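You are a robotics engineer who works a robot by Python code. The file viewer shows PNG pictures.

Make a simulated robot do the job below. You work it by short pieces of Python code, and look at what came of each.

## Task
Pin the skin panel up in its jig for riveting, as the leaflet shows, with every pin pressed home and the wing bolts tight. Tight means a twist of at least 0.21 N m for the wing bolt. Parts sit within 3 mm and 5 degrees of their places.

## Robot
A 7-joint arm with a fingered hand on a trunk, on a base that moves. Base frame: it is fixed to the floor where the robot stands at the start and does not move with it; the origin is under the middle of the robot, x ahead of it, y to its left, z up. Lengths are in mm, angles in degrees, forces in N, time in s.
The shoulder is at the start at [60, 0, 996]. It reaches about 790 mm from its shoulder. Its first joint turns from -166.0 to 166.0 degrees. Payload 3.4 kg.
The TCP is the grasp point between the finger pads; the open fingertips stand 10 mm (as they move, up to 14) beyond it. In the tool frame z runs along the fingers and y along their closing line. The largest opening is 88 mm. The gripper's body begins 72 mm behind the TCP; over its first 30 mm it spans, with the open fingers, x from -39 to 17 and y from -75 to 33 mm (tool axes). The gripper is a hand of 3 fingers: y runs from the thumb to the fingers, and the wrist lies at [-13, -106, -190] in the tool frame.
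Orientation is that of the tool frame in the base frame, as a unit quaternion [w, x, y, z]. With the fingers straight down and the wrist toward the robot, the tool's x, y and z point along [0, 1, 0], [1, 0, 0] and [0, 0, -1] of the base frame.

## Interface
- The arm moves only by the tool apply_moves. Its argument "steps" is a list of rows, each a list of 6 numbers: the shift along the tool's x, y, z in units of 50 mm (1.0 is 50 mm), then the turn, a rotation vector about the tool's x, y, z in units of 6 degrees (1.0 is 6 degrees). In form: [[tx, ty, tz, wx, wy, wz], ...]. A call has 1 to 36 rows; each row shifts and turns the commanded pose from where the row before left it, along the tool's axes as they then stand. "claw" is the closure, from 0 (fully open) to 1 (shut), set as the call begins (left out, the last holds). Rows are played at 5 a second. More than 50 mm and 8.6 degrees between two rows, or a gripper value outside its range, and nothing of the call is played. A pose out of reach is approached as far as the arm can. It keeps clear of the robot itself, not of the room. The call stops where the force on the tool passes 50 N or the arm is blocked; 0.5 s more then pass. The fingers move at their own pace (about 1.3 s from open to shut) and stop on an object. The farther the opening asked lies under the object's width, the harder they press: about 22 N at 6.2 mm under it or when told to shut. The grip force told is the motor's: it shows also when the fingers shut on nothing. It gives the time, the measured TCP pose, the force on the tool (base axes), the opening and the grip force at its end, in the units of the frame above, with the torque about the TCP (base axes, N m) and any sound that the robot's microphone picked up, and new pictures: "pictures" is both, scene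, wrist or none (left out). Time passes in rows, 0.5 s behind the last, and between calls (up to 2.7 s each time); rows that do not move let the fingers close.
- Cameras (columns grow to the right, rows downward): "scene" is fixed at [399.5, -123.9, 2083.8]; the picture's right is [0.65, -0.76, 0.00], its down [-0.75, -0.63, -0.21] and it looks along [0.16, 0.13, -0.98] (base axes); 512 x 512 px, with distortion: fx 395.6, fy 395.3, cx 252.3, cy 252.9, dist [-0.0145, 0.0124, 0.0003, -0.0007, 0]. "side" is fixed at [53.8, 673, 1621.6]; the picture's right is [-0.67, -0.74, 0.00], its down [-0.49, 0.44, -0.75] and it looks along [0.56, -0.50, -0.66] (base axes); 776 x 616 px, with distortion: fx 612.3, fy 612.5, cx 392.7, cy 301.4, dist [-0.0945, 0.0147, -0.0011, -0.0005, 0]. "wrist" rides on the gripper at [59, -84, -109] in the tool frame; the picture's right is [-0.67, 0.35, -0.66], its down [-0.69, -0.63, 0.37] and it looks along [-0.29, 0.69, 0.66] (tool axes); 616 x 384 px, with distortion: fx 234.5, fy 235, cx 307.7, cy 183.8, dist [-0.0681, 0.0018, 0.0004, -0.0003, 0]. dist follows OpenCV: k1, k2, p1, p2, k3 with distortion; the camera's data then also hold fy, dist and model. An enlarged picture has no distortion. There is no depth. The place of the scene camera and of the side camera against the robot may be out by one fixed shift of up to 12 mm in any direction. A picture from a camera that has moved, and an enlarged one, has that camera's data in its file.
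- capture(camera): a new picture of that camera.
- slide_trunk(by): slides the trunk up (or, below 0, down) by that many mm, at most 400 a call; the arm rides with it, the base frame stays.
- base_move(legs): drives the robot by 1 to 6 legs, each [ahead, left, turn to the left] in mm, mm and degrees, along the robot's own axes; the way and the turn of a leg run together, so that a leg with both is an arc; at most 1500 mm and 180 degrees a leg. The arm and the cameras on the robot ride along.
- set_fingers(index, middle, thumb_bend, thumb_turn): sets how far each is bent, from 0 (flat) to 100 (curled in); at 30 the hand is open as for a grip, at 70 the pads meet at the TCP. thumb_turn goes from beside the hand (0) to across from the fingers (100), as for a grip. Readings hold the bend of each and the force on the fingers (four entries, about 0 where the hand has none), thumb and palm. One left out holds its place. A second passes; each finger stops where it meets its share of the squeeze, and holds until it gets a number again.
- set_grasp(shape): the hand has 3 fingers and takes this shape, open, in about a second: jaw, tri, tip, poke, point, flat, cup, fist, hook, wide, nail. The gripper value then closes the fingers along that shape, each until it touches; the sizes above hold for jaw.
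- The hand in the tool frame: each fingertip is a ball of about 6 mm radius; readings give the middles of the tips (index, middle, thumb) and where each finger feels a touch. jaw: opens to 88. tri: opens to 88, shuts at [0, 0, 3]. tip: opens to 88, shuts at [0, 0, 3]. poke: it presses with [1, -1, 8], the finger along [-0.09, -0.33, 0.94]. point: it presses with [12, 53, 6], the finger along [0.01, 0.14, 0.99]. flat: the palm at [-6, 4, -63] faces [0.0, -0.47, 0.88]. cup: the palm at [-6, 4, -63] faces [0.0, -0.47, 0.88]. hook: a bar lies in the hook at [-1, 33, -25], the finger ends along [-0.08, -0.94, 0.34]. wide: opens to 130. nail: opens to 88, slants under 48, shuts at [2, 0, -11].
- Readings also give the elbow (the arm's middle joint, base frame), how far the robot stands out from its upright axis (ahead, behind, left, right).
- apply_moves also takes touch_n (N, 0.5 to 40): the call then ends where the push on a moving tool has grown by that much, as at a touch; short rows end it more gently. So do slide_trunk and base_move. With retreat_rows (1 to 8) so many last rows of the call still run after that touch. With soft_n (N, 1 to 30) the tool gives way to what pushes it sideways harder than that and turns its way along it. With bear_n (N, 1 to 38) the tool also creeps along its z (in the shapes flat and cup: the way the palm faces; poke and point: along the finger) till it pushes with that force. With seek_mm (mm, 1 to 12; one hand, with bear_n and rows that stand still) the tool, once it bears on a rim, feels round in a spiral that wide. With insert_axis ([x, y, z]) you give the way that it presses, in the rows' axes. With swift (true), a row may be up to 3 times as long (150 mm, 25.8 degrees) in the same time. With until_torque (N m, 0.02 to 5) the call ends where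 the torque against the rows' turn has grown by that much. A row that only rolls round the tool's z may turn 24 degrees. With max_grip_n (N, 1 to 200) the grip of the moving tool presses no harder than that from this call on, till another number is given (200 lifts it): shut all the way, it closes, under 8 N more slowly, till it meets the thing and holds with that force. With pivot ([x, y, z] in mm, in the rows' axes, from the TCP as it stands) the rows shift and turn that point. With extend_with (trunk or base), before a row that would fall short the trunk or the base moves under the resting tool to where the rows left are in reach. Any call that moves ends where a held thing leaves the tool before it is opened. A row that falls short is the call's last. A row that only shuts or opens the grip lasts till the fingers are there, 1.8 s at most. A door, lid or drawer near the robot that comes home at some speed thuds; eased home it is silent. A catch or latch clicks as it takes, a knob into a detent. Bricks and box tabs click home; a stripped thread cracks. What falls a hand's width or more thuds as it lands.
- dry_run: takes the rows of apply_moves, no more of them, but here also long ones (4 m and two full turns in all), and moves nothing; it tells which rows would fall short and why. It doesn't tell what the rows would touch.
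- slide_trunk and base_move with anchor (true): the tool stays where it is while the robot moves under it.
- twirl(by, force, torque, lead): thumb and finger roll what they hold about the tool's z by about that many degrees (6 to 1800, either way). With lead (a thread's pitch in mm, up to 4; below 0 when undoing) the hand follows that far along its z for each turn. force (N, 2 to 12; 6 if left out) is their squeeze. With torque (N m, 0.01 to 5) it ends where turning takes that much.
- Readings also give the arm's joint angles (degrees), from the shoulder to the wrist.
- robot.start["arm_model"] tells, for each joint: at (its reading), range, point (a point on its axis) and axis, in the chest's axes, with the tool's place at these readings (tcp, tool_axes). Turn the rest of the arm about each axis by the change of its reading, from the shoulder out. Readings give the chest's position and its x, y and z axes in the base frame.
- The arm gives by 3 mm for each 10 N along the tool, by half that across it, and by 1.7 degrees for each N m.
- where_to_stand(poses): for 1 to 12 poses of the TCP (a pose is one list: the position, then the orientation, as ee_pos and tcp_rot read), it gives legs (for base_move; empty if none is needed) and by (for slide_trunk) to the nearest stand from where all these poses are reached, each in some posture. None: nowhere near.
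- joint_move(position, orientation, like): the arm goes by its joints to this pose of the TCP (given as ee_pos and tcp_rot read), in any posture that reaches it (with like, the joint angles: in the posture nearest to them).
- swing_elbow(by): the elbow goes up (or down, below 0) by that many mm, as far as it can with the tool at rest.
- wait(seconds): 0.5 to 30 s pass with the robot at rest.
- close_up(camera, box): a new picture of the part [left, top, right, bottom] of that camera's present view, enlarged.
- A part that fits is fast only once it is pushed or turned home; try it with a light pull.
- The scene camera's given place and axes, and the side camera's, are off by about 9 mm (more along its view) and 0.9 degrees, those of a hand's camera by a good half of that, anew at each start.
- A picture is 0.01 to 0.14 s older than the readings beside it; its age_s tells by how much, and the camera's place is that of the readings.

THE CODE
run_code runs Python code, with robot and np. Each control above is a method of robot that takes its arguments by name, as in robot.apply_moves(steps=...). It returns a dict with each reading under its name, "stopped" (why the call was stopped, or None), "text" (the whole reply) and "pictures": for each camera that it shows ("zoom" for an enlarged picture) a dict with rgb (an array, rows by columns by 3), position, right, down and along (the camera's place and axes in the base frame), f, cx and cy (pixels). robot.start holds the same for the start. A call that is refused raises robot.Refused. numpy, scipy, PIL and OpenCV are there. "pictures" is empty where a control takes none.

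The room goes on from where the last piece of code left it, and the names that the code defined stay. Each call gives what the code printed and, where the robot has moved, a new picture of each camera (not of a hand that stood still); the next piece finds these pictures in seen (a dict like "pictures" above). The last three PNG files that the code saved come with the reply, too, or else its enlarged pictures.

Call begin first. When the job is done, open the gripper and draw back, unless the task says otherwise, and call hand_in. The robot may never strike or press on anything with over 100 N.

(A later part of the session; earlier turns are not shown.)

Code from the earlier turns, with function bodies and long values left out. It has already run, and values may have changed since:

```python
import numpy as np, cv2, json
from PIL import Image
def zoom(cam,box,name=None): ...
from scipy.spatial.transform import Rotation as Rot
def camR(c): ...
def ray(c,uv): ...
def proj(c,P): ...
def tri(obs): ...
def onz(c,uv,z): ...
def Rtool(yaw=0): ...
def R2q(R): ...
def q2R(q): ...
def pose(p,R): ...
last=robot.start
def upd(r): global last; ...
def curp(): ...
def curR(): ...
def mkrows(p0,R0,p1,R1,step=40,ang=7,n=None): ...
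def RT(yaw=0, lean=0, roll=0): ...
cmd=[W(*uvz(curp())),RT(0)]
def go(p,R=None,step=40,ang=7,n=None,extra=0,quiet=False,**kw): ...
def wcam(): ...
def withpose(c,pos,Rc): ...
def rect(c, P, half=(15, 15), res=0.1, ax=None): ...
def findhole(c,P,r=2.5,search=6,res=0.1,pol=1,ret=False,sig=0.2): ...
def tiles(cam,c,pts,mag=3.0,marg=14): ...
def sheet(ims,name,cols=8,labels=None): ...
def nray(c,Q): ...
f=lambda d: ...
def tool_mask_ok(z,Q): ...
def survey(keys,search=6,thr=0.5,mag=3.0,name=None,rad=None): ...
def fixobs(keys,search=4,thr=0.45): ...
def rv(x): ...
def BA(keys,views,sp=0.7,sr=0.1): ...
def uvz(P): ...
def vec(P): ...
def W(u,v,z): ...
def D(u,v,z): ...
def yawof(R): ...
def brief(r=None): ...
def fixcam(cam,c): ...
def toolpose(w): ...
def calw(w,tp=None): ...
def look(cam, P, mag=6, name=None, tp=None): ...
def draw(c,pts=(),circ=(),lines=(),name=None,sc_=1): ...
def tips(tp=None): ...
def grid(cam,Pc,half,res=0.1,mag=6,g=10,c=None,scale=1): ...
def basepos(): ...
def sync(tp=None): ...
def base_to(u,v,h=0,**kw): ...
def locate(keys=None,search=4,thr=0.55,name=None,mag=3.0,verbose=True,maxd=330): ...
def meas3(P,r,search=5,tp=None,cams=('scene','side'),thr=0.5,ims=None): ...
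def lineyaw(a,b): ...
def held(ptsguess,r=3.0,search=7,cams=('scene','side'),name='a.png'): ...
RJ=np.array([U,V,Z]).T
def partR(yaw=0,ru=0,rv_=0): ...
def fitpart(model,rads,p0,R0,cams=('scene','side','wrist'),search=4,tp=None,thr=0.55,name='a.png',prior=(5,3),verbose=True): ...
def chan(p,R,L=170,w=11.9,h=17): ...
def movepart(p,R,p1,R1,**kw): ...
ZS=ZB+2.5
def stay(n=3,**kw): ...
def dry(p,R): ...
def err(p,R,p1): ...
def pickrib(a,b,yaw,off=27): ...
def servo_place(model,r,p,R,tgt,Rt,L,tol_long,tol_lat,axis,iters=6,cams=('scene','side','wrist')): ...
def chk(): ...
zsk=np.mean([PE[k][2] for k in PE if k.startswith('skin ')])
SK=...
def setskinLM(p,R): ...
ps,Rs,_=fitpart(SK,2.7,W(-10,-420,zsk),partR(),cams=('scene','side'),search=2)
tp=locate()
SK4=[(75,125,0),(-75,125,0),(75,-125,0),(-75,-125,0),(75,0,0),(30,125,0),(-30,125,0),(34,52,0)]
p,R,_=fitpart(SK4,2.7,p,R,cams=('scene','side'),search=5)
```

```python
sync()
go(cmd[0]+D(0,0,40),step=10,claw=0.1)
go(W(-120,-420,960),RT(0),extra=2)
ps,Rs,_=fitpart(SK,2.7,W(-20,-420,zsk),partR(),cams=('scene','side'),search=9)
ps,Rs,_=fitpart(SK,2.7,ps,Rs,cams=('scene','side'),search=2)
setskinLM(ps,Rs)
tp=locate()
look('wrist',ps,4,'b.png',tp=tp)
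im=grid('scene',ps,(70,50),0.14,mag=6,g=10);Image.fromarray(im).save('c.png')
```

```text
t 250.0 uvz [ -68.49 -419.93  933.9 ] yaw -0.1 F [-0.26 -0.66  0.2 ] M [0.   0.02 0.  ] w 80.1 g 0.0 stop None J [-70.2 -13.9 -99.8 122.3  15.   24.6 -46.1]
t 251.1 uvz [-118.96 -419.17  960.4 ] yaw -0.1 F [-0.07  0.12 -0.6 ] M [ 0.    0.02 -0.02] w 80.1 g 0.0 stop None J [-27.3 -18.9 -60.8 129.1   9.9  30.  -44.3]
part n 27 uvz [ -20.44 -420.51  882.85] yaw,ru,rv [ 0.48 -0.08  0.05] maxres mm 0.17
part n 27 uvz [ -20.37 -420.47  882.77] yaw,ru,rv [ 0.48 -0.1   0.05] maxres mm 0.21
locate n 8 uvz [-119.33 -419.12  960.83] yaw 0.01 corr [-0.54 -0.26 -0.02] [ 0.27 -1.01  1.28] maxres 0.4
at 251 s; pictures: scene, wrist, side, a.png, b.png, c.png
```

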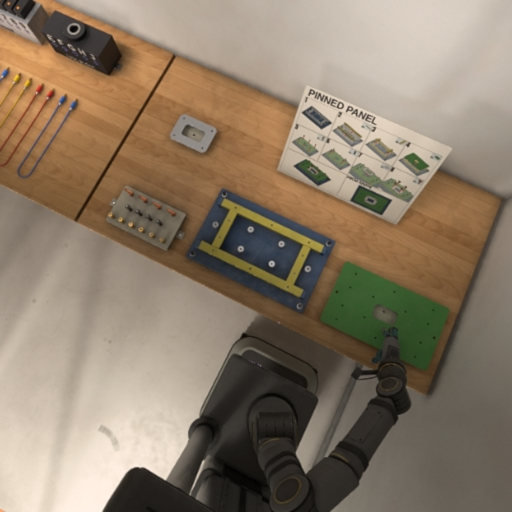

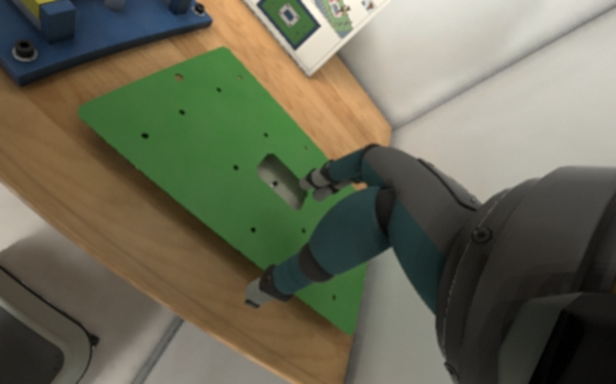

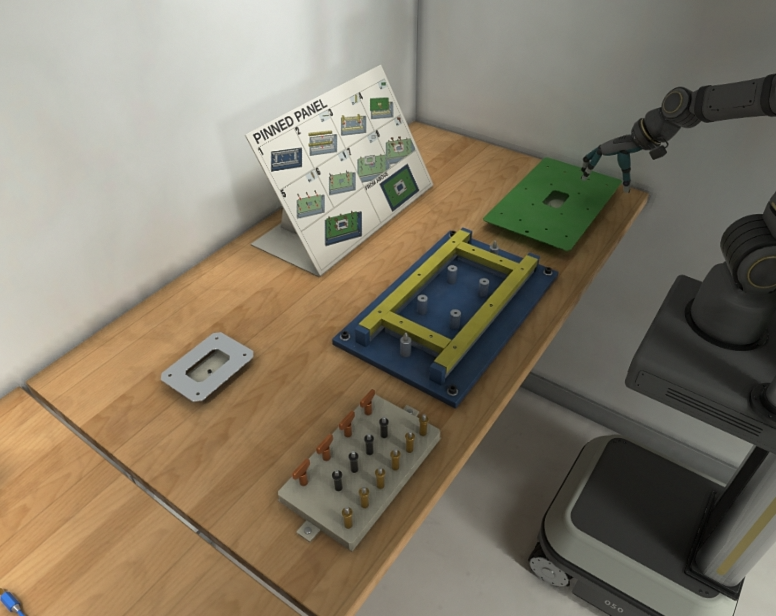

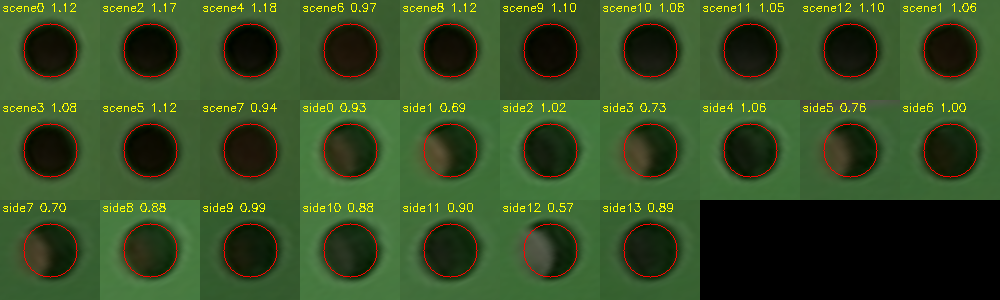

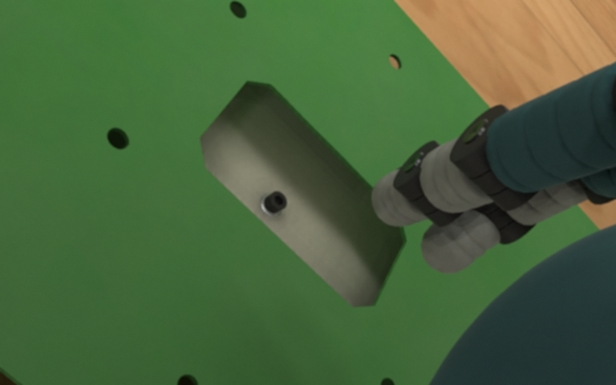

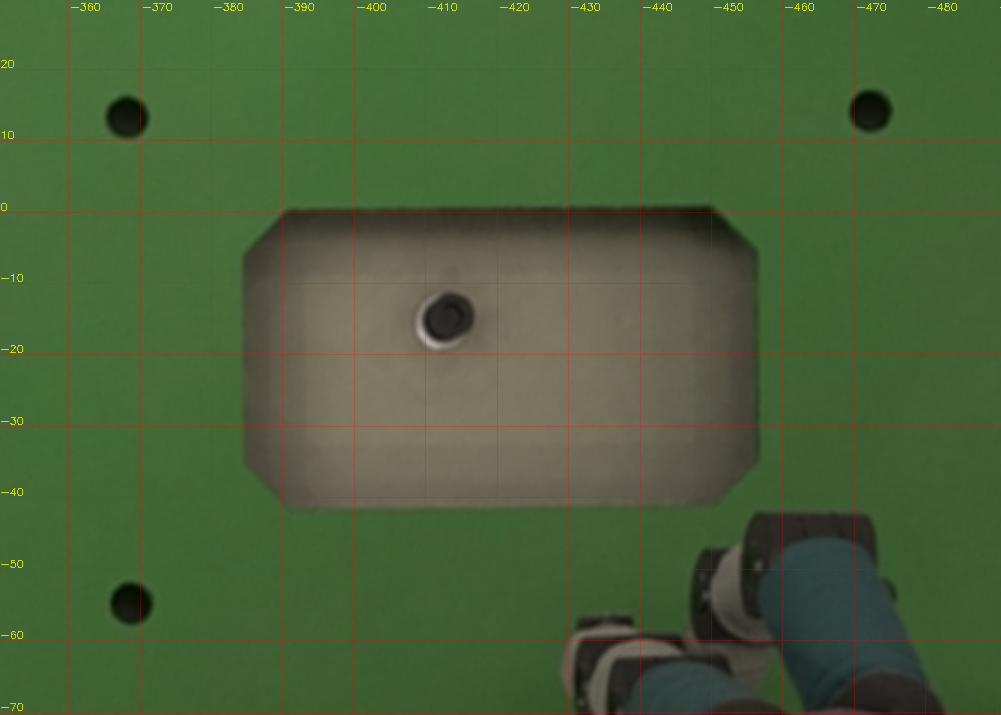

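```python
def profile(x=0,half=(70,45),zc=-25,res=0.15,c=None,tp=None):
    tp=tp or toolpose(wcam())
    p,R=tp;Pc=p+R@np.array([x,0,zc])
    c=c or look('side',Pc,6)
    im,ok,back=rect(c,Pc,half,res,ax=(-R[:,1],R[:,2]));im=np.ascontiguousarray(im);H,Wd=im.shape[:2];ov=im.copy()
    for y in range(-100,101,10):
        X=int(Wd//2-y/res);cv2.line(ov,(X,0),(X,H),(255,0,0),1);cv2.putText(im,str(y),(X+2,10),0,0.35,(255,255,0),1)
    for z_ in range(-100,41,10):
        Y=int(H//2+(z_-zc)/res);cv2.line(ov,(0,Y),(Wd,Y),(255,0,0),1);cv2.putText(im,str(z_),(0,Y-2),0,0.35,(255,255,0),1)
    return cv2.addWeighted(im,0.75,ov,0.25,0)
go(W(-60,-200,1030),RT(0))
go(W(-20,0,1100),RT(20,0,25),claw=0.13,extra=3)
print(last['fingertips'],last['bend']);ims=[profile()]
upd(robot.set_grasp(shape='wide'));stay(6,claw=0.42);print(last['fingertips'],last['bend']);ims.append(profile())
sheet(ims,'a.png',1)
ims=[]
upd(robot.set_grasp(shape='tri'));stay(6,claw=0.13);print(last['fingertips'],last['bend']);ims.append(profile())
upd(robot.set_grasp(shape='nail'));stay(6,claw=0.13);print(last['fingertips'],last['bend']);ims.append(profile())
sheet(ims,'b.png',1)
```

```text
t 253.5 uvz [ -58.51 -200.19 1028.9 ] yaw 0.2 F [-0.05 -0.19 -0.7 ] M [-0.02 -0.01 -0.01] w 80.1 g 0.0 stop None J [-12.7 -14.3  -4.2 121.4  -9.7  36.5  13.9]
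t 255.5 uvz [ -19.16    0.63 1102.1 ] yaw 19.8 F [-0.56  0.23 -0.2 ] M [-0.   -0.02 -0.02] w 78.4 g 0.0 stop None J [-23.4   5.8  -3.3  91.2  27.8  47.   -4. ]
[[4.6, 43.8, 3.9], [-9.6, 44.1, 3.2], [1.0, -44.8, 2.9]] [35.0, 36.0, 33.0, 98.0]
t 259.0 uvz [ -19.28    0.55 1101.8 ] yaw 19.7 F [0.65 0.15 0.2 ] M [-0.01  0.04  0.  ] w 75.8 g 0.1 stop None J [-23.4   5.8  -3.3  91.3  27.8  46.9  -4. ]
[[4.5, 43.1, 3.5], [-8.9, 43.1, 3.0], [-0.3, -45.1, 2.5]] [36.0, 36.0, 35.0, 98.0]
t 261.5 uvz [ -19.28    0.55 1101.8 ] yaw 19.7 F [-0.03  0.73  1.2 ] M [0.01 0.01 0.  ] w 79.5 g 0.1 stop None J [-23.4   5.8  -3.3  91.3  27.8  46.9  -4. ]
[[7.1, 40.7, 4.4], [-7.4, 45.4, 2.6], [-0.7, -44.8, 3.5]] [36.0, 35.0, 34.0, 98.0]
t 264.0 uvz [ -19.28    0.55 1101.8 ] yaw 19.7 F [ 0.8  -0.09 -0.5 ] M [-0.04 -0.    0.03] w 74.3 g 0.1 stop None J [-23.4   5.8  -3.3  91.3  27.8  46.9  -4. ]
[[0.3, 43.7, 3.3], [-8.3, -2.2, -39.8], [0.5, -45.0, 2.2]] [35.0, 93.0, 36.0, 98.0]
at 264 s; pictures: scene, wrist, side, a.png, b.png
```

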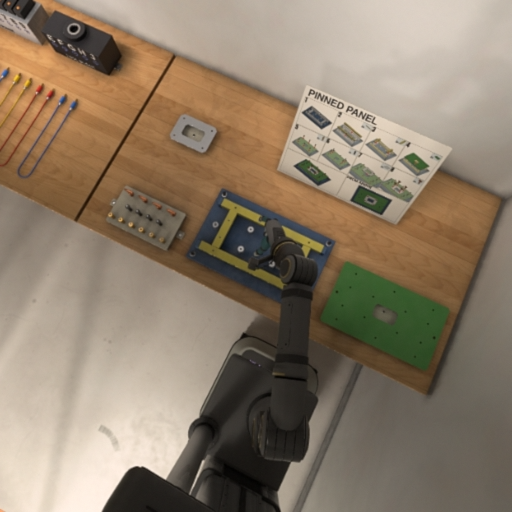

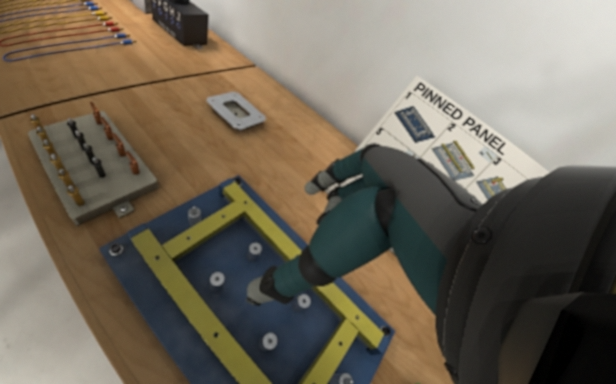

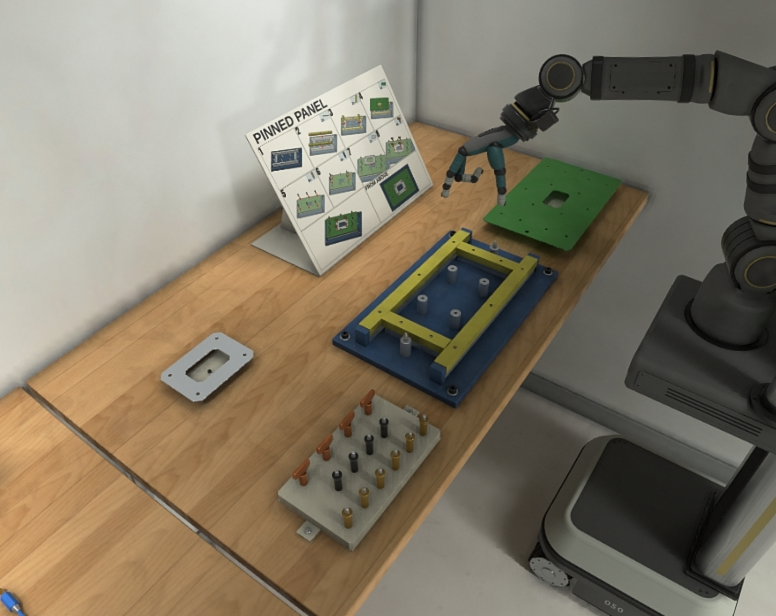

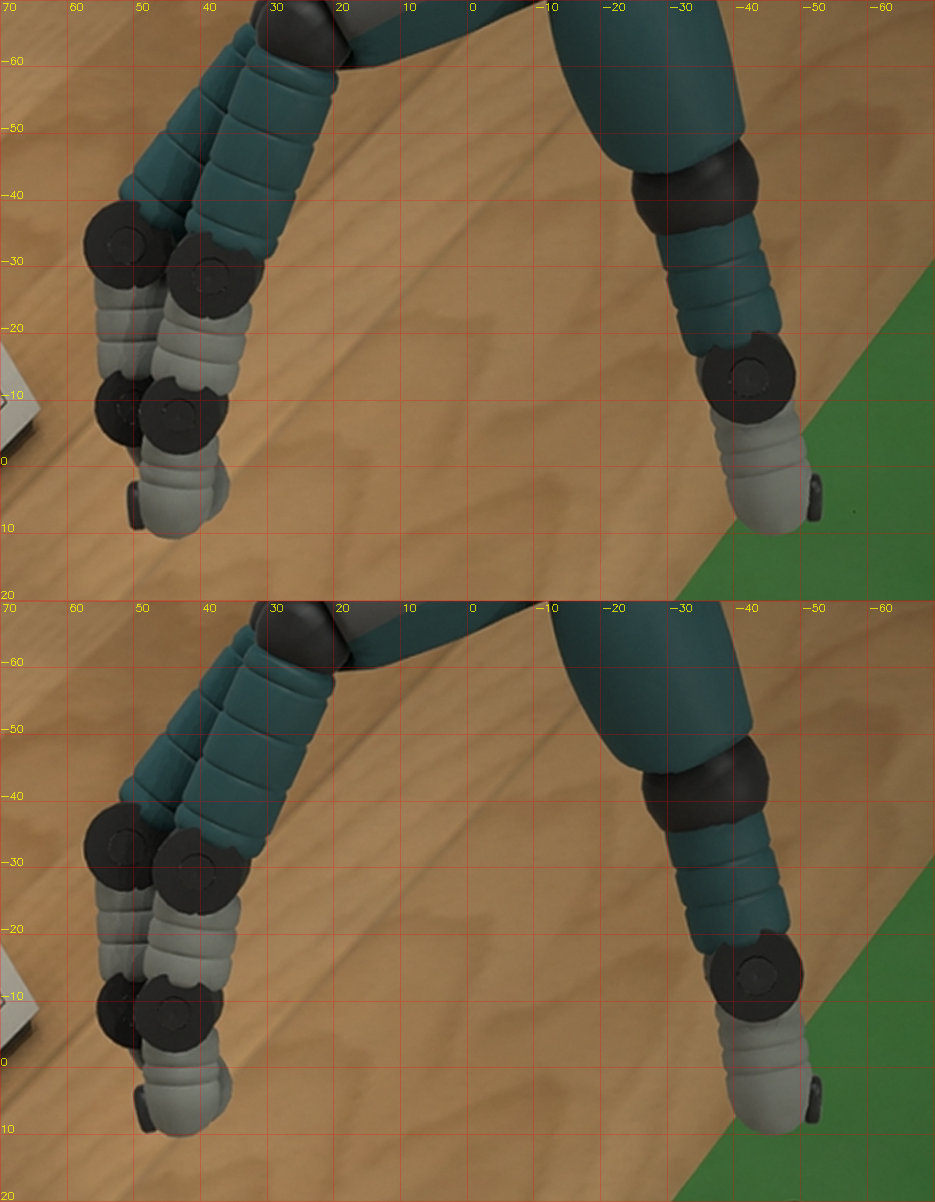

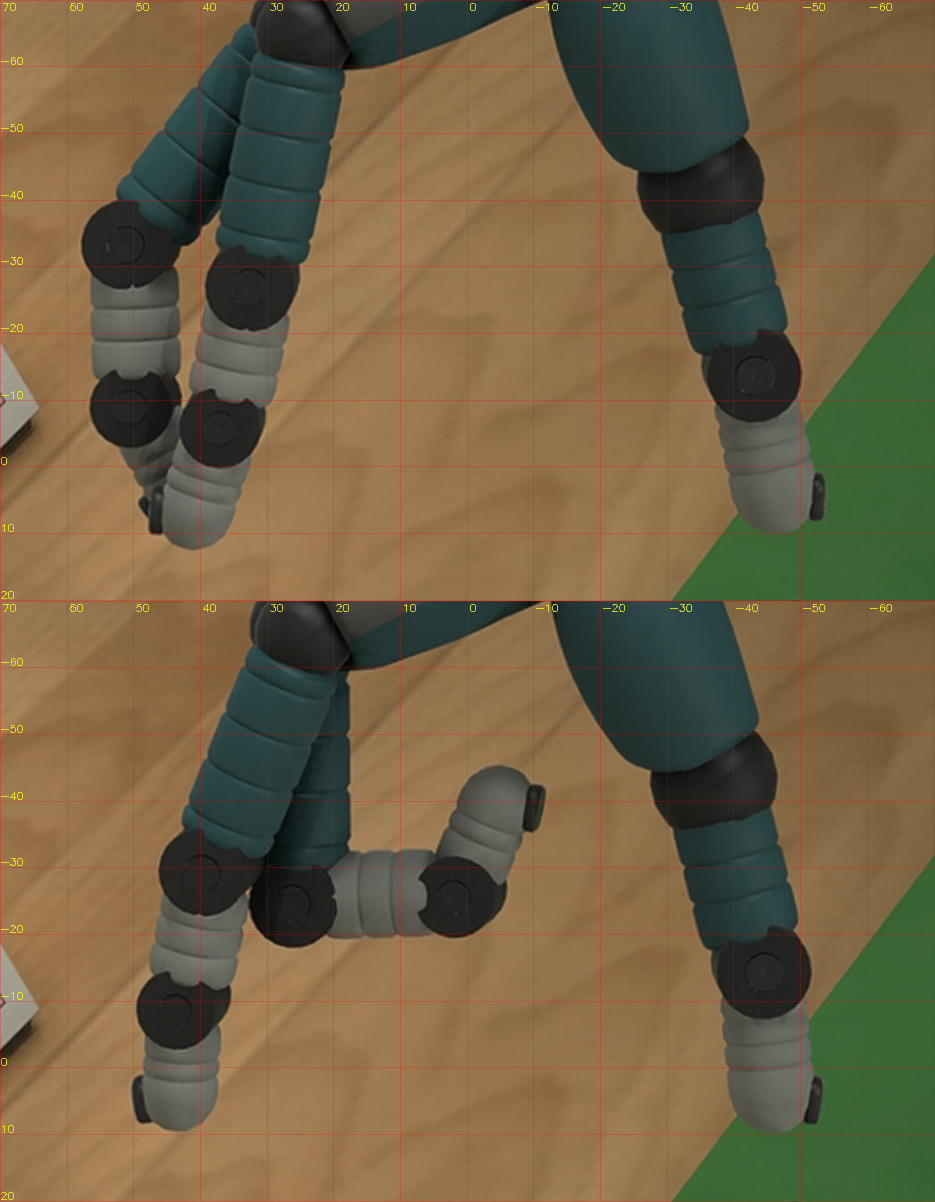

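```python
upd(robot.set_grasp(shape='wide'))
go(W(-40,-200,1030),RT(0),claw=0.29)
sy=Rot.from_matrix(RJ.T@Rs).as_euler('zxy',degrees=True)[0]
G=ps+Rs@np.array([-60.5,0,0]);g=uvz(G);print(g,sy)
go(W(g[0],g[1],960),RT(sy))
go(W(g[0],g[1],903),RT(sy),step=12,extra=3)
tp=locate();sync(tp);print([uvz(t) for t in tips(tp)],last['grip_width'],uvz(last['elbow']))
go(W(g[0],g[1],895),RT(sy),step=3,extra=2)
go(W(g[0],g[1],877.5),RT(sy),step=2,touch_n=2.5)
tp=locate();print([uvz(t) for t in tips(tp)])
if not last['stopped']:
    stay(7,claw=0.55);print(last['fingertips'],last['finger forces'])
    look('side',curp(),9,'b.png')
    go(cmd[0]+D(0,0,12),step=2,extra=2)
    p,R,_=fitpart(SK4,2.7,ps+D(0,0,9),Rs,cams=('scene','side'),search=8)
    look('side',curp(),9,'c.png')
```

```text
t 267.0 uvz [ -39.54 -201.67 1031.1 ] yaw 0.0 F [-0.17 -0.27  0.4 ] M [ 0.    0.01 -0.03] w 90.6 g 0.0 stop None J [-13.8 -10.1  -5.8 117.2  -9.4  36.3  13.2]
[ -80.87 -420.97  882.82] 0.47878406118096023
t 269.0 uvz [ -80.16 -421.5   961.  ] yaw 0.4 F [0.  0.  0.2] M [0.02 0.01 0.  ] w 90.6 g 0.1 stop None J [-20.9  -2.4 -56.  121.7  35.9  34.  -62.1]
t 271.3 uvz [ -79.2  -421.32  902.5 ] yaw 0.4 F [ 0.1  -0.44  0.5 ] M [-0.01 -0.02  0.  ] w 90.6 g 0.0 stop None J [-15.9   8.9 -53.9 126.3  62.6  32.2 -86.8]
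locate n 8 uvz [ -80.05 -421.44  903.13] yaw 0.55 corr [-0.78  0.14  0.29] [ 0.43 -0.3   0.19] maxres 0.3
[array([ -27.69, -416.14,  902.07]), array([ -28.36, -429.64,  901.06]), array([-132.85, -421.65,  903.49])] 90.6 [-371.15 -258.68 1271.4 ]
t 272.4 uvz [ -80.46 -419.69  895.2 ] yaw 0.4 F [0.24 0.15 0.3 ] M [0.01 0.03 0.05] w 90.6 g 0.1 stop None J [-15.5   9.7 -53.2 127.   64.4  31.6 -88.5]
t 274.7 uvz [ -80.32 -420.44  878.2 ] yaw 0.4 F [0.57 0.69 0.6 ] M [ 0.01  0.01 -0.03] w 90.6 g 0.1 stop None J [-12.6  13.2 -50.7 127.7  72.1  32.  -95.5]
locate n 8 uvz [ -81.51 -420.36  878.64] yaw 0.51 corr [-0.48  0.07  0.55] [ 1.44 -1.09  0.44] maxres 0.4
[array([ -29.16, -415.1 ,  877.16]), array([ -29.85, -428.61,  876.21]), array([-134.31, -420.53,  879.42])]
t 276.9 uvz [ -80.04 -420.09  876.7 ] yaw 0.4 F [ 0.27 -0.17  0.  ] M [-0.02  0.11 -0.03] w 72.8 g 21.8 stop None J [-12.6  13.4 -50.7 127.6  72.   32.  -95.3]
[[5.0, 42.5, 3.3], [-8.7, 40.5, 3.5], [-0.2, -41.9, 2.7]] [17.2, 6.7, 0.1, 0.0, 23.9, 0.0]
t 278.8 uvz [ -81.34 -418.66  889.2 ] yaw 0.4 F [ 0.46  0.2  -3.8 ] M [-0.01  0.24  0.  ] w 72.8 g 22.5 stop None J [-14.4  10.9 -52.2 127.1  66.2  31.7 -90. ]
part n 13 uvz [ -20.66 -419.89  893.41] yaw,ru,rv [ 0.36 -5.78  1.02] maxres mm 0.12
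at 279 s; pictures: scene, wrist, side, b.png, a.png, c.png
```

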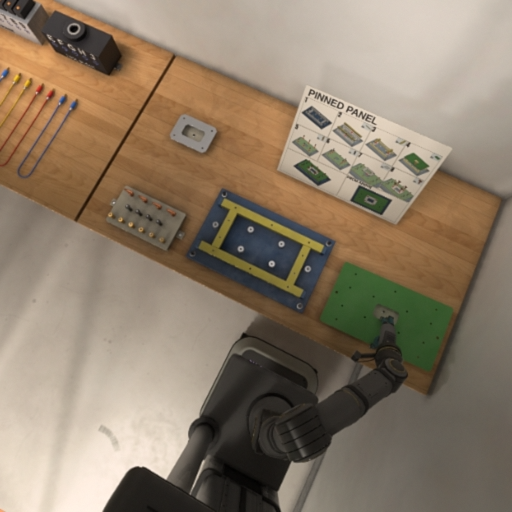

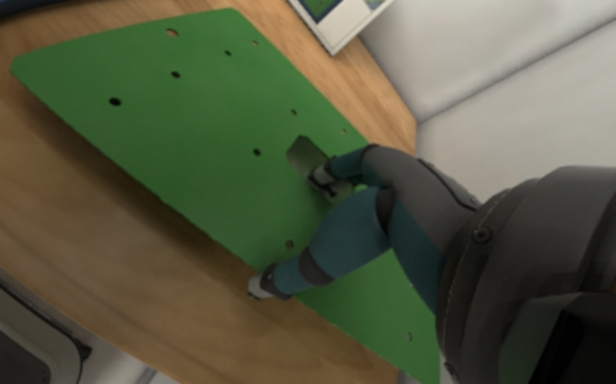

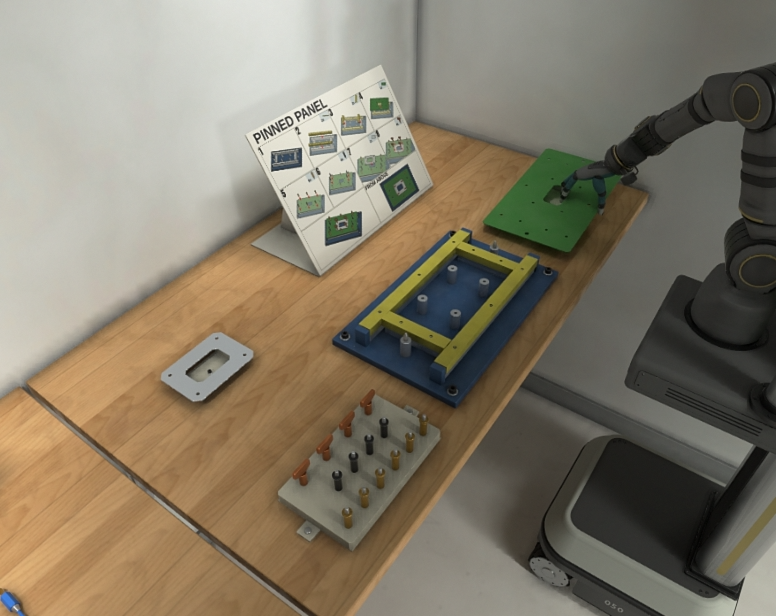

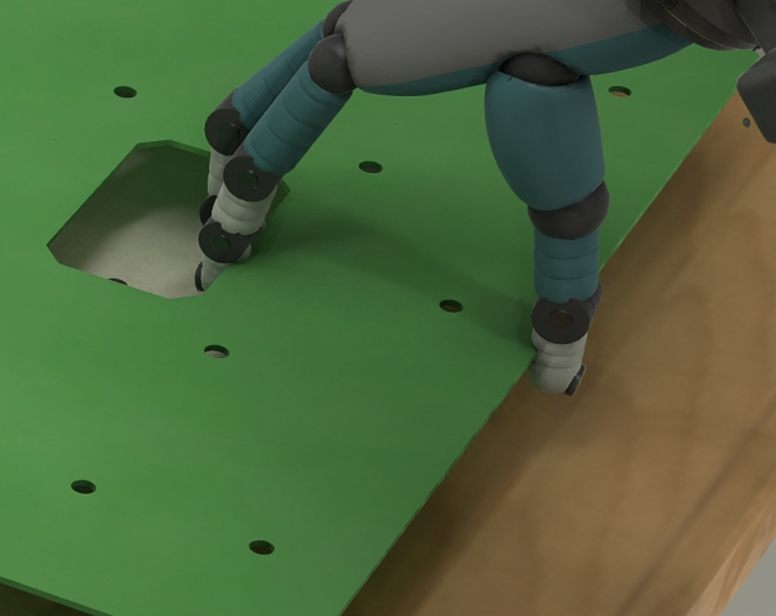

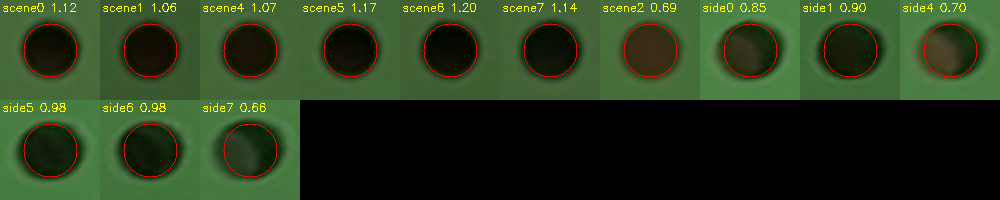

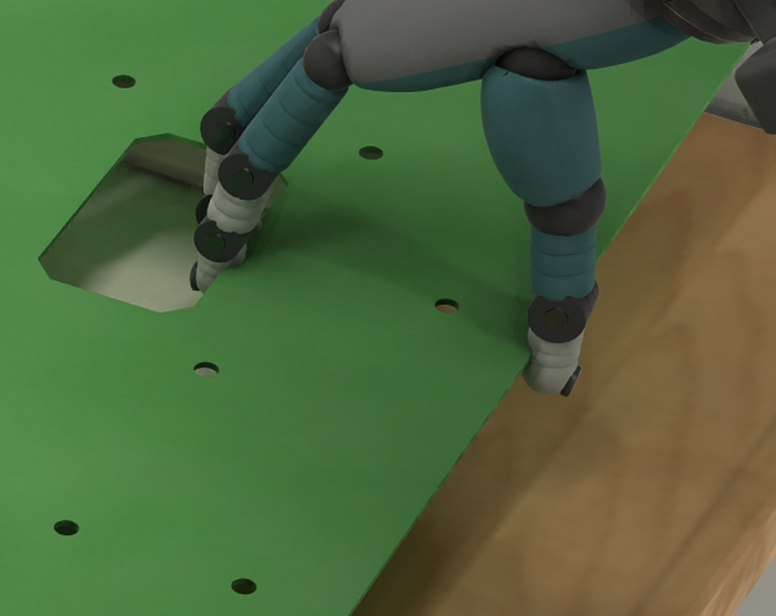

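```python
go(cmd[0]-D(0,0,12),step=2,extra=2)
stay(6,claw=0.29)
ps,Rs,_=fitpart(SK4,2.7,ps,Rs,cams=('scene','side'),search=5);setskinLM(ps,Rs)
sy=Rot.from_matrix(RJ.T@Rs).as_euler('zxy',degrees=True)[0]
tp=locate();sync(tp)
G=ps+Rs@np.array([-60.5,9,0]);g=uvz(G)
go(W(g[0],g[1],877.5),RT(sy),step=2,touch_n=2.5)
tp=locate()
stay(7,claw=0.55);print(last['fingertips'],last['finger forces'])
go(cmd[0]+D(0,0,12),step=2,extra=2)
p,R,_=fitpart(SK4,2.7,ps+D(0,0,10),Rs,cams=('scene','side'),search=8)
upd(robot.wait(seconds=4));brief();print(last['fingertips'],last['finger forces'])
p,R,_=fitpart(SK4,2.7,p,R,cams=('scene','side'),search=6)
look('side',curp(),9,'c.png');
```

```text
t 280.6 uvz [ -79.44 -419.72  878.2 ] yaw 0.4 F [ 0.29 -0.07 -2.4 ] M [0.04 0.17 0.03] w 72.7 g 22.1 stop None J [-12.2  13.  -50.4 127.7  72.2  31.9 -95.7]
t 282.8 uvz [ -79.86 -420.65  877.8 ] yaw 0.4 F [0.75 0.13 0.1 ] M [-0.04 -0.02  0.  ] w 92.4 g 0.1 stop None J [-12.2  12.9 -50.3 127.9  72.4  31.8 -95.9]
part n 16 uvz [ -20.96 -419.9   882.65] yaw,ru,rv [ 0.59 -0.1   0.02] maxres mm 0.18
locate n 8 uvz [ -81.43 -420.05  878.61] yaw 0.50 corr [-1.02  0.38  1.05] [ 0.78 -0.8   0.68] maxres 0.5
t 284.3 uvz [ -81.55 -412.55  877.9 ] yaw 0.4 F [-0.46  0.21  0.1 ] M [-0.01 -0.01  0.03] w 92.6 g 0.1 stop None J [-13.4  11.6 -49.9 129.1  72.1  30.1 -95.2]
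locate n 8 uvz [ -81.68 -411.99  878.14] yaw 0.51 corr [ 0.31 -0.04  0.16] [ 0.61 -0.79  0.51] maxres 0.4
t 287.2 uvz [ -82.42 -411.42  876.  ] yaw 0.4 F [-0.56  0.23 -0.1 ] M [-0.03  0.19  0.02] w 68.4 g 21.9 stop None J [-13.5  11.8 -50.  128.9  71.5  30.2 -94.5]
[[5.6, 41.9, 2.9], [-8.9, 39.2, 2.3], [0.1, -41.7, 2.1]] [19.3, 7.3, 0.0, 0.1, 25.6, 0.0]
t 289.6 uvz [ -81.65 -410.78  889.1 ] yaw 0.4 F [ 0.66 -0.67 -4.  ] M [0.03 0.18 0.03] w 68.3 g 21.7 stop None J [-15.1   9.2 -51.4 128.5  65.4  29.9 -89. ]
part n 13 uvz [ -21.42 -420.06  896.53] yaw,ru,rv [ 0.9   3.99 -0.69] maxres mm 0.17
t 293.6 uvz [ -81.75 -410.76  888.9 ] yaw 0.4 F [-0.54  0.74 -3.9 ] M [0.02 0.2  0.01] w 67.9 g 22.4 stop None J [-15.1   9.2 -51.4 128.5  65.5  29.9 -89.1]
[[5.2, 40.7, 3.9], [-9.8, 38.4, 4.8], [0.5, -42.1, 2.6]] [18.6, 8.2, 0.0, 0.0, 25.2, 0.0]
part n 14 uvz [ -22.04 -420.47  895.77] yaw,ru,rv [ 0.1   4.48 -0.51] maxres mm 0.16
at 294 s; pictures: scene, wrist, side, a.png, c.png
```

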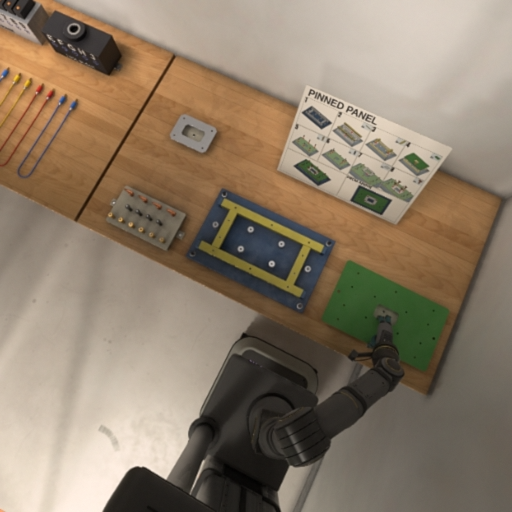

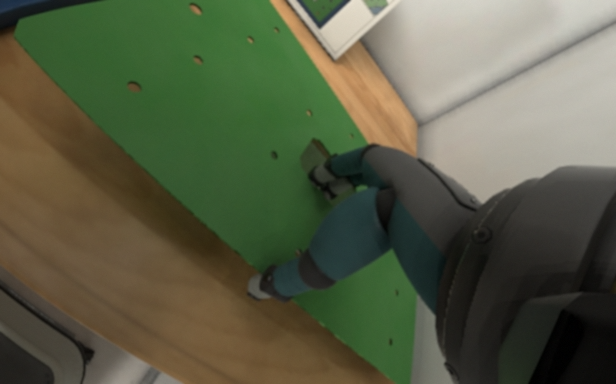

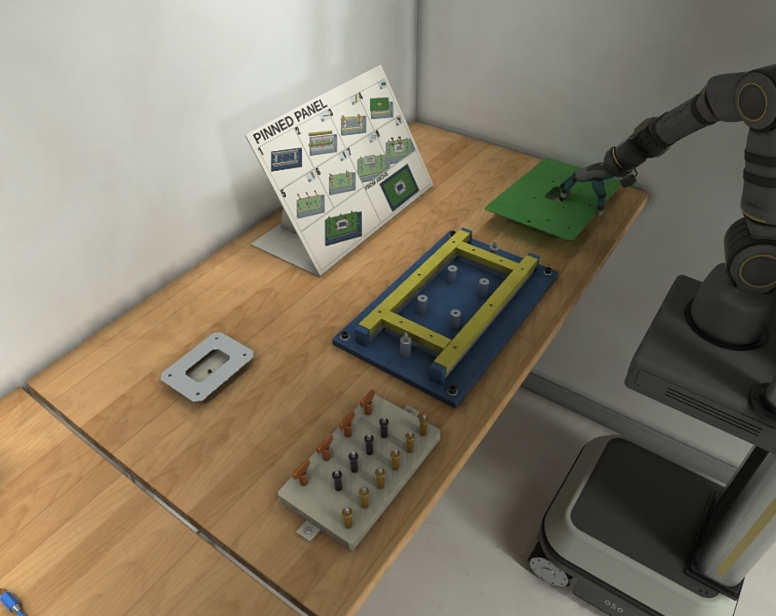

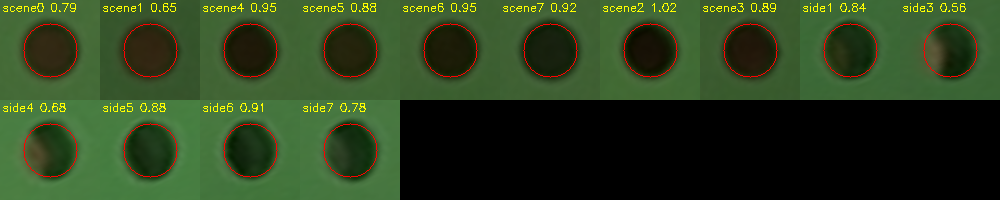

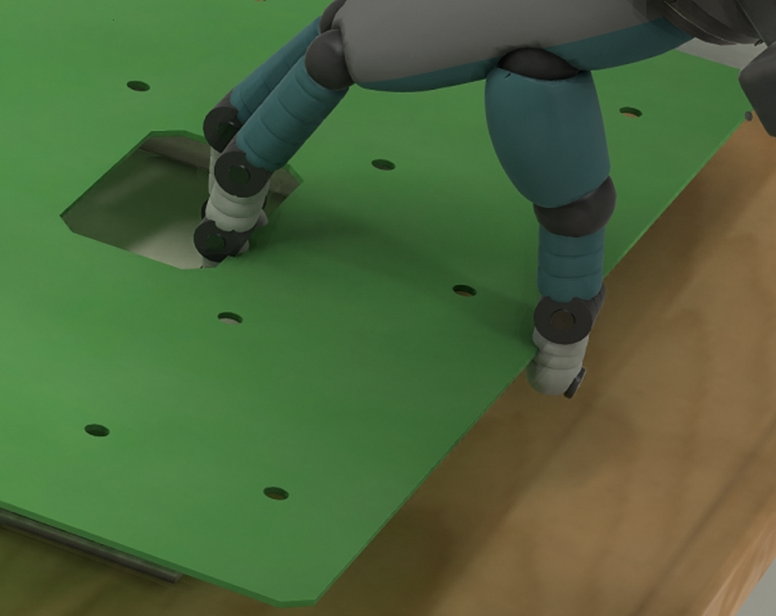

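```python
movepart(p,R,p+D(0,0,3),partR(0),step=2,ang=1,extra=2)
p1,R1=p+D(0,0,3),partR(0)
for i in range(3):
    p,R,_=fitpart(SK4,2.7,p1,R1,cams=('scene','side'),search=8);p1,R1=p,R
    upd(robot.wait(seconds=4));print(last['grip_width'],last['fingertips'],last['finger forces'],vec(last['ft_force']))
p,R,_=fitpart(SK4,2.7,p1,R1,cams=('scene','side'),search=8)
look('side',curp(),9,'c.png');
```

```text
t 295.1 uvz [ -81.38 -411.36  891.6 ] yaw 0.5 F [ 0.89  0.3  -4.8 ] M [0.05 0.24 0.01] w 67.3 g 21.8 stop None J [-18.    6.5 -51.4 129.8  61.   23.6 -86.4]
part n 14 uvz [ -20.78 -418.91  899.02] yaw,ru,rv [ 2.08 -1.61 -0.27] maxres mm 0.11
67.1 [[7.0, 40.1, 3.5], [-9.8, 40.0, 4.0], [0.5, -41.4, 1.8]] [19.5, 7.3, 0.1, 0.1, 25.9, 0.0] [ 0.13 -0.34 -3.4 ]
part n 15 uvz [ -20.86 -419.53  899.08] yaw,ru,rv [ 1.11  0.03 -0.28] maxres mm 0.23
67.1 [[5.0, 40.9, 2.8], [-8.6, 38.6, 4.7], [0.5, -41.4, 1.8]] [19.5, 7.5, 0.0, 0.1, 26.1, 0.1] [-0.23 -0.56 -3.6 ]
part n 15 uvz [ -20.78 -419.55  899.08] yaw,ru,rv [ 1.27 -0.65 -0.46] maxres mm 0.13
67.1 [[6.2, 40.6, 2.8], [-9.1, 37.7, 3.6], [-1.5, -42.2, 2.6]] [19.5, 8.7, 0.1, 0.0, 26.3, 0.0] [-0.26  1.09 -3.2 ]
part n 14 uvz [ -20.64 -419.01  899.85] yaw,ru,rv [ 1.84 -1.56 -0.59] maxres mm 0.13
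at 307 s; pictures: scene, wrist, side, a.png, c.png
```

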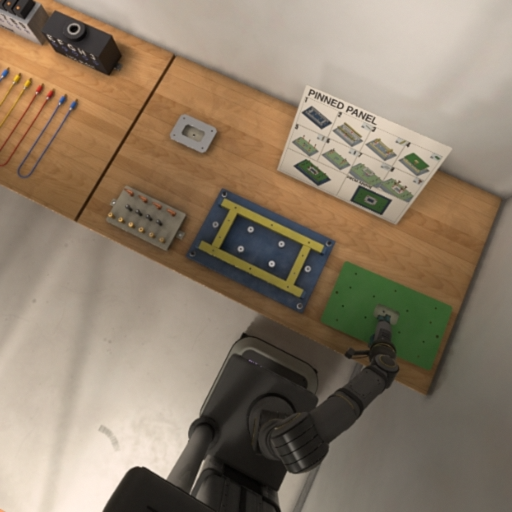

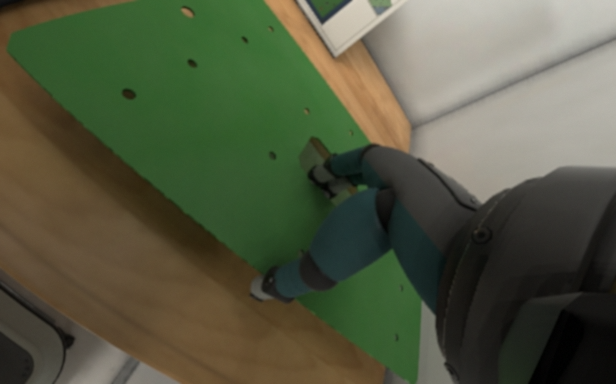

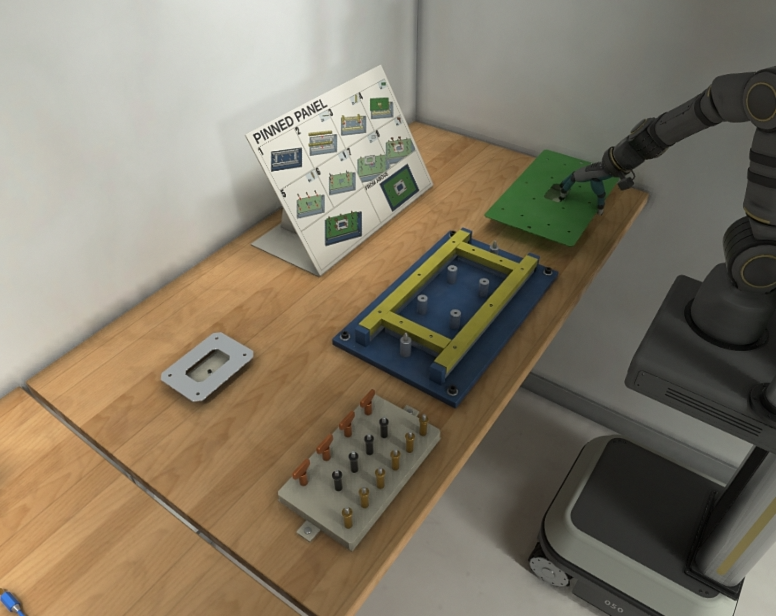

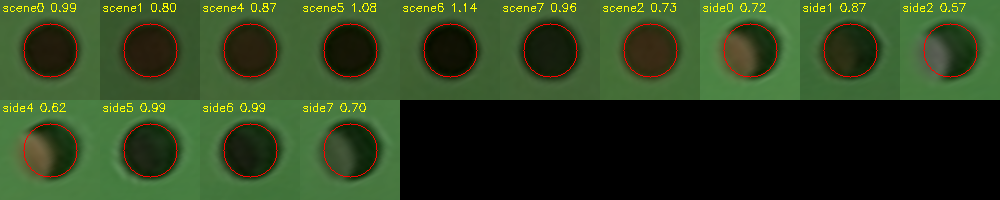

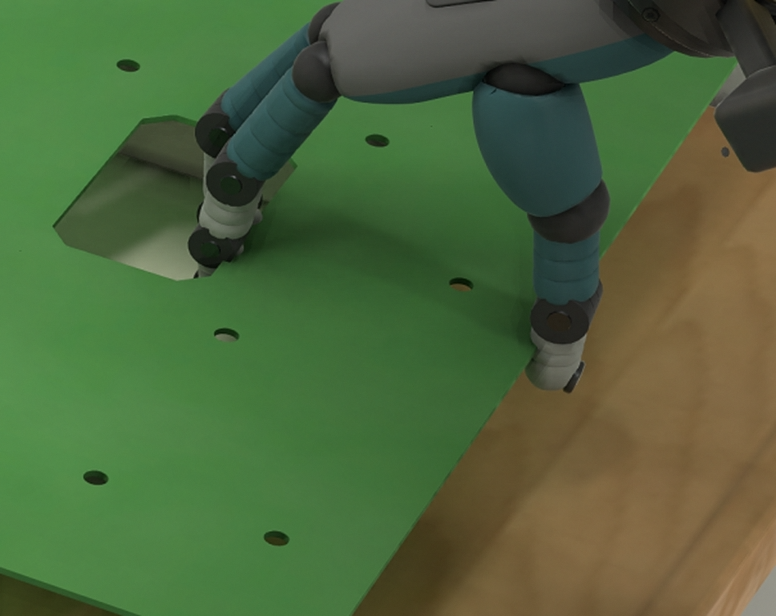

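```python
ims=[]
for vv in (156,-156):
    for cam in ('scene','side'):
        z=look(cam,W(0,vv,905),12 if cam=='side' else 8)
        ims.append(cv2.resize(draw(z,pts=[W(0,vv,ZS),W(0,vv,ZS+15)],lines=[[W(9*np.cos(a),vv+9*np.sin(a),ZS) for a in np.linspace(0,6.3,30)]]),None,fx=0.8,fy=0.8))
sheet(ims,'b.png',2)
rel=(cmd[1].T@(p-cmd[0]),cmd[1].T@R)
def predicted(): return cmd[0]+cmd[1]@rel[0],cmd[1]@rel[1]
def setrel(p,R):
    global rel
    rel=(cmd[1].T@(p-cmd[0]),cmd[1].T@R)
movepart(p,R,W(-18,-419,938),partR(0.3,0.8,0)@partR().T@R if False else partR(0.3,-0.6,0),step=4,ang=1)
p,R=predicted()
r=movepart(p,R,W(-5,-210,938),R,step=9)
p,R=predicted()
if not r['stopped']: r=movepart(p,R,W(0,0,936),R,step=9,extra=3)
p,R=predicted()
p,R,_=fitpart(SK4,2.7,p,R,cams=('scene','side'),search=10)
```

```text
t 309.7 uvz [ -77.79 -409.63  931.7 ] yaw -1.0 F [-0.48  1.04 -3.  ] M [ 0.04  0.21 -0.03] w 66.5 g 21.4 stop None J [-21.7  -1.1 -52.8 126.4  34.8  25.2 -59.7]
t 314.9 uvz [ -63.9  -200.88  931.8 ] yaw -1.0 F [ 0.34  0.13 -3.6 ] M [ 0.03  0.23 -0.01] w 65.9 g 21.9 stop None J [ -9.4  -6.3   1.2 132.5 -26.5  21.   32.2]
t 321.1 uvz [-59.97   8.36 929.5 ] yaw -1.0 F [-0.1   0.02 -3.6 ] M [0.05 0.25 0.01] w 66.7 g 21.8 stop None J [-31.1  14.6  13.6 108.3 -47.3  42.3  74.9]
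part n 12 uvz [ -0.58  -0.92 937.33] yaw,ru,rv [-0.15  0.01 -0.1 ] maxres mm 0.27
at 321 s; pictures: scene, wrist, side, b.png, a.png
```

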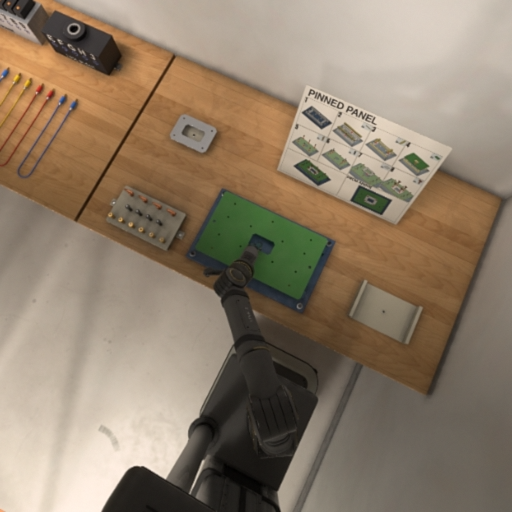

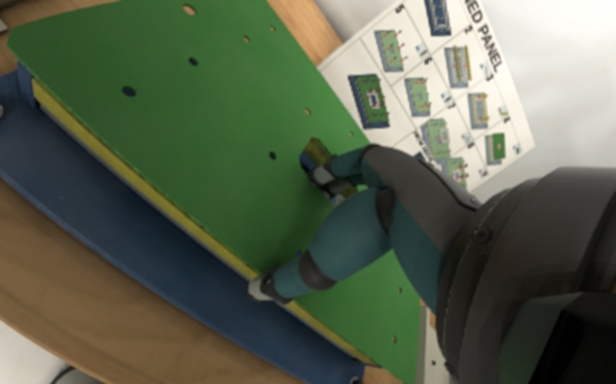

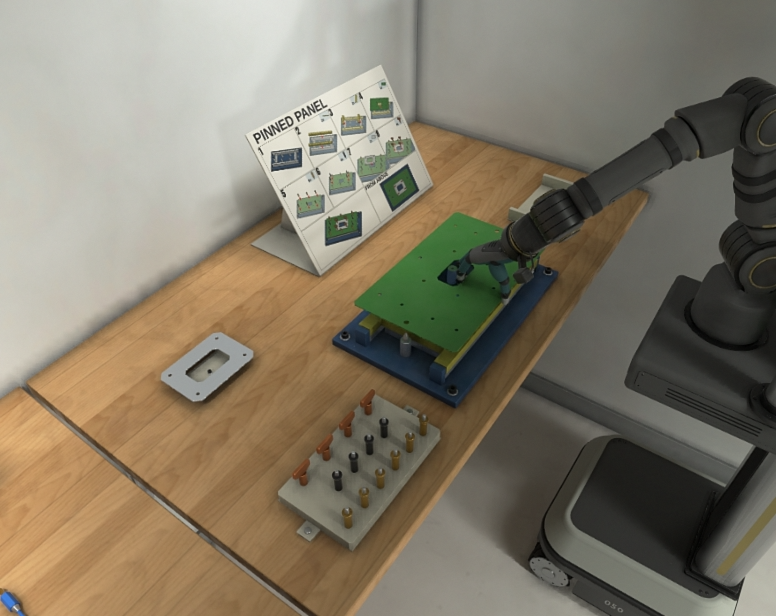

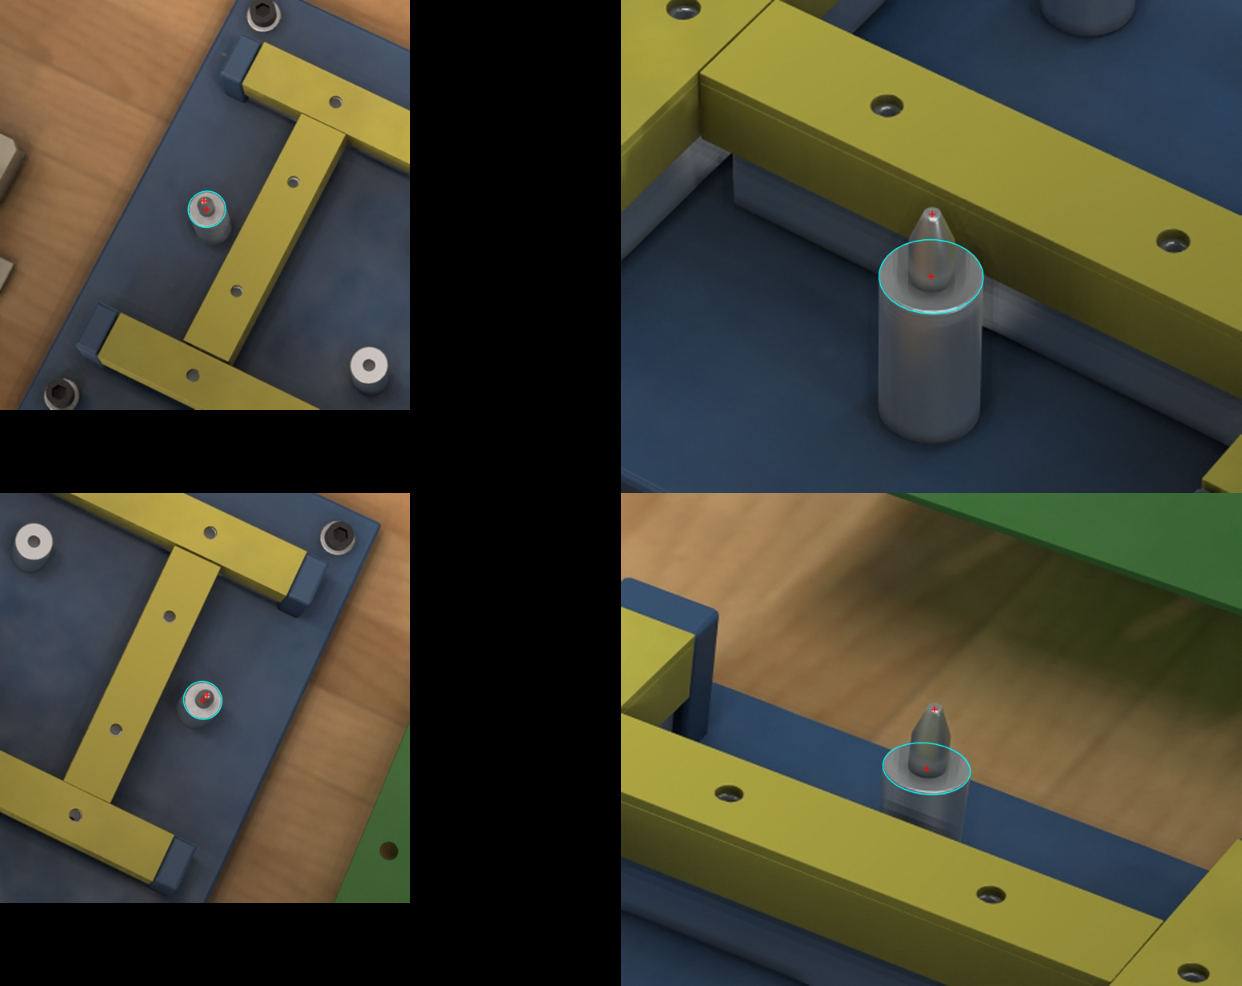

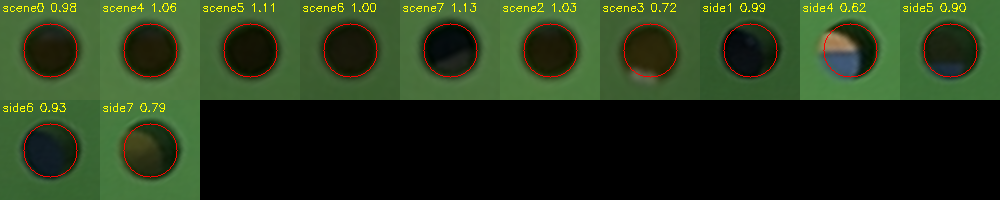

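```python
def locerr(p,R):
    return [uvz(p+R@np.array([0,s*156,0]))-np.array([0,s*156,0]) for s in (1,-1)]
for i in range(5):
    r=movepart(p,R,W(0,0,919.5),partR(),step=3,ang=1,extra=1,touch_n=3)
    p,R,_=fitpart(SK4,2.7,W(0,0,919.5),partR(),cams=('scene','side'),search=7)
    e=locerr(p,R);print(e)
    if max(np.linalg.norm(x[:2]) for x in e)<1.6: break
else: raise Exception('not aligned')
z0=uvz(curp())[2];pz=uvz(p)[2]
r=go(cmd[0]-D(0,0,11),step=2.5,touch_n=3)
p,R,_=fitpart(SK4,2.7,W(0,0,pz+uvz(curp())[2]-z0),partR(),cams=('scene','side'),search=7);print(locerr(p,R))
look('side',W(0,156,905),8,'b.png');look('scene',W(0,-156,905),8,'c.png');
```

```text
t 322.9 uvz [-59.47   8.35 913.3 ] yaw -1.1 F [ 0.16  0.68 -3.1 ] M [0.04 0.21 0.01] w 66.7 g 21.9 stop None J [-31.8  16.6  12.9 109.1 -49.5  40.5  77.8]
part n 14 uvz [ -0.07  -0.61 919.37] yaw,ru,rv [-0.37 -0.49  0.19] maxres mm 0.19
[array([  0.93,  -0.62, 918.04]), array([ -1.07,  -0.6 , 920.69])]
t 324.3 uvz [-60.26   9.35 902.4 ] yaw -1.0 F [ 0.98  0.69 -2.4 ] M [0.03 0.18 0.04] w 67.0 g 22.4 stop None J [-32.3  17.6  12.3 109.9 -51.3  39.2  79.9]
part n 7 uvz [ -0.76   0.08 909.23] yaw,ru,rv [0.07 0.1  0.34] maxres mm 0.02
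[array([ -0.96,   0.08, 909.5 ]), array([ -0.57,   0.09, 908.97])]
at 324 s; pictures: scene, wrist, side, a.png, b.png, c.png
```

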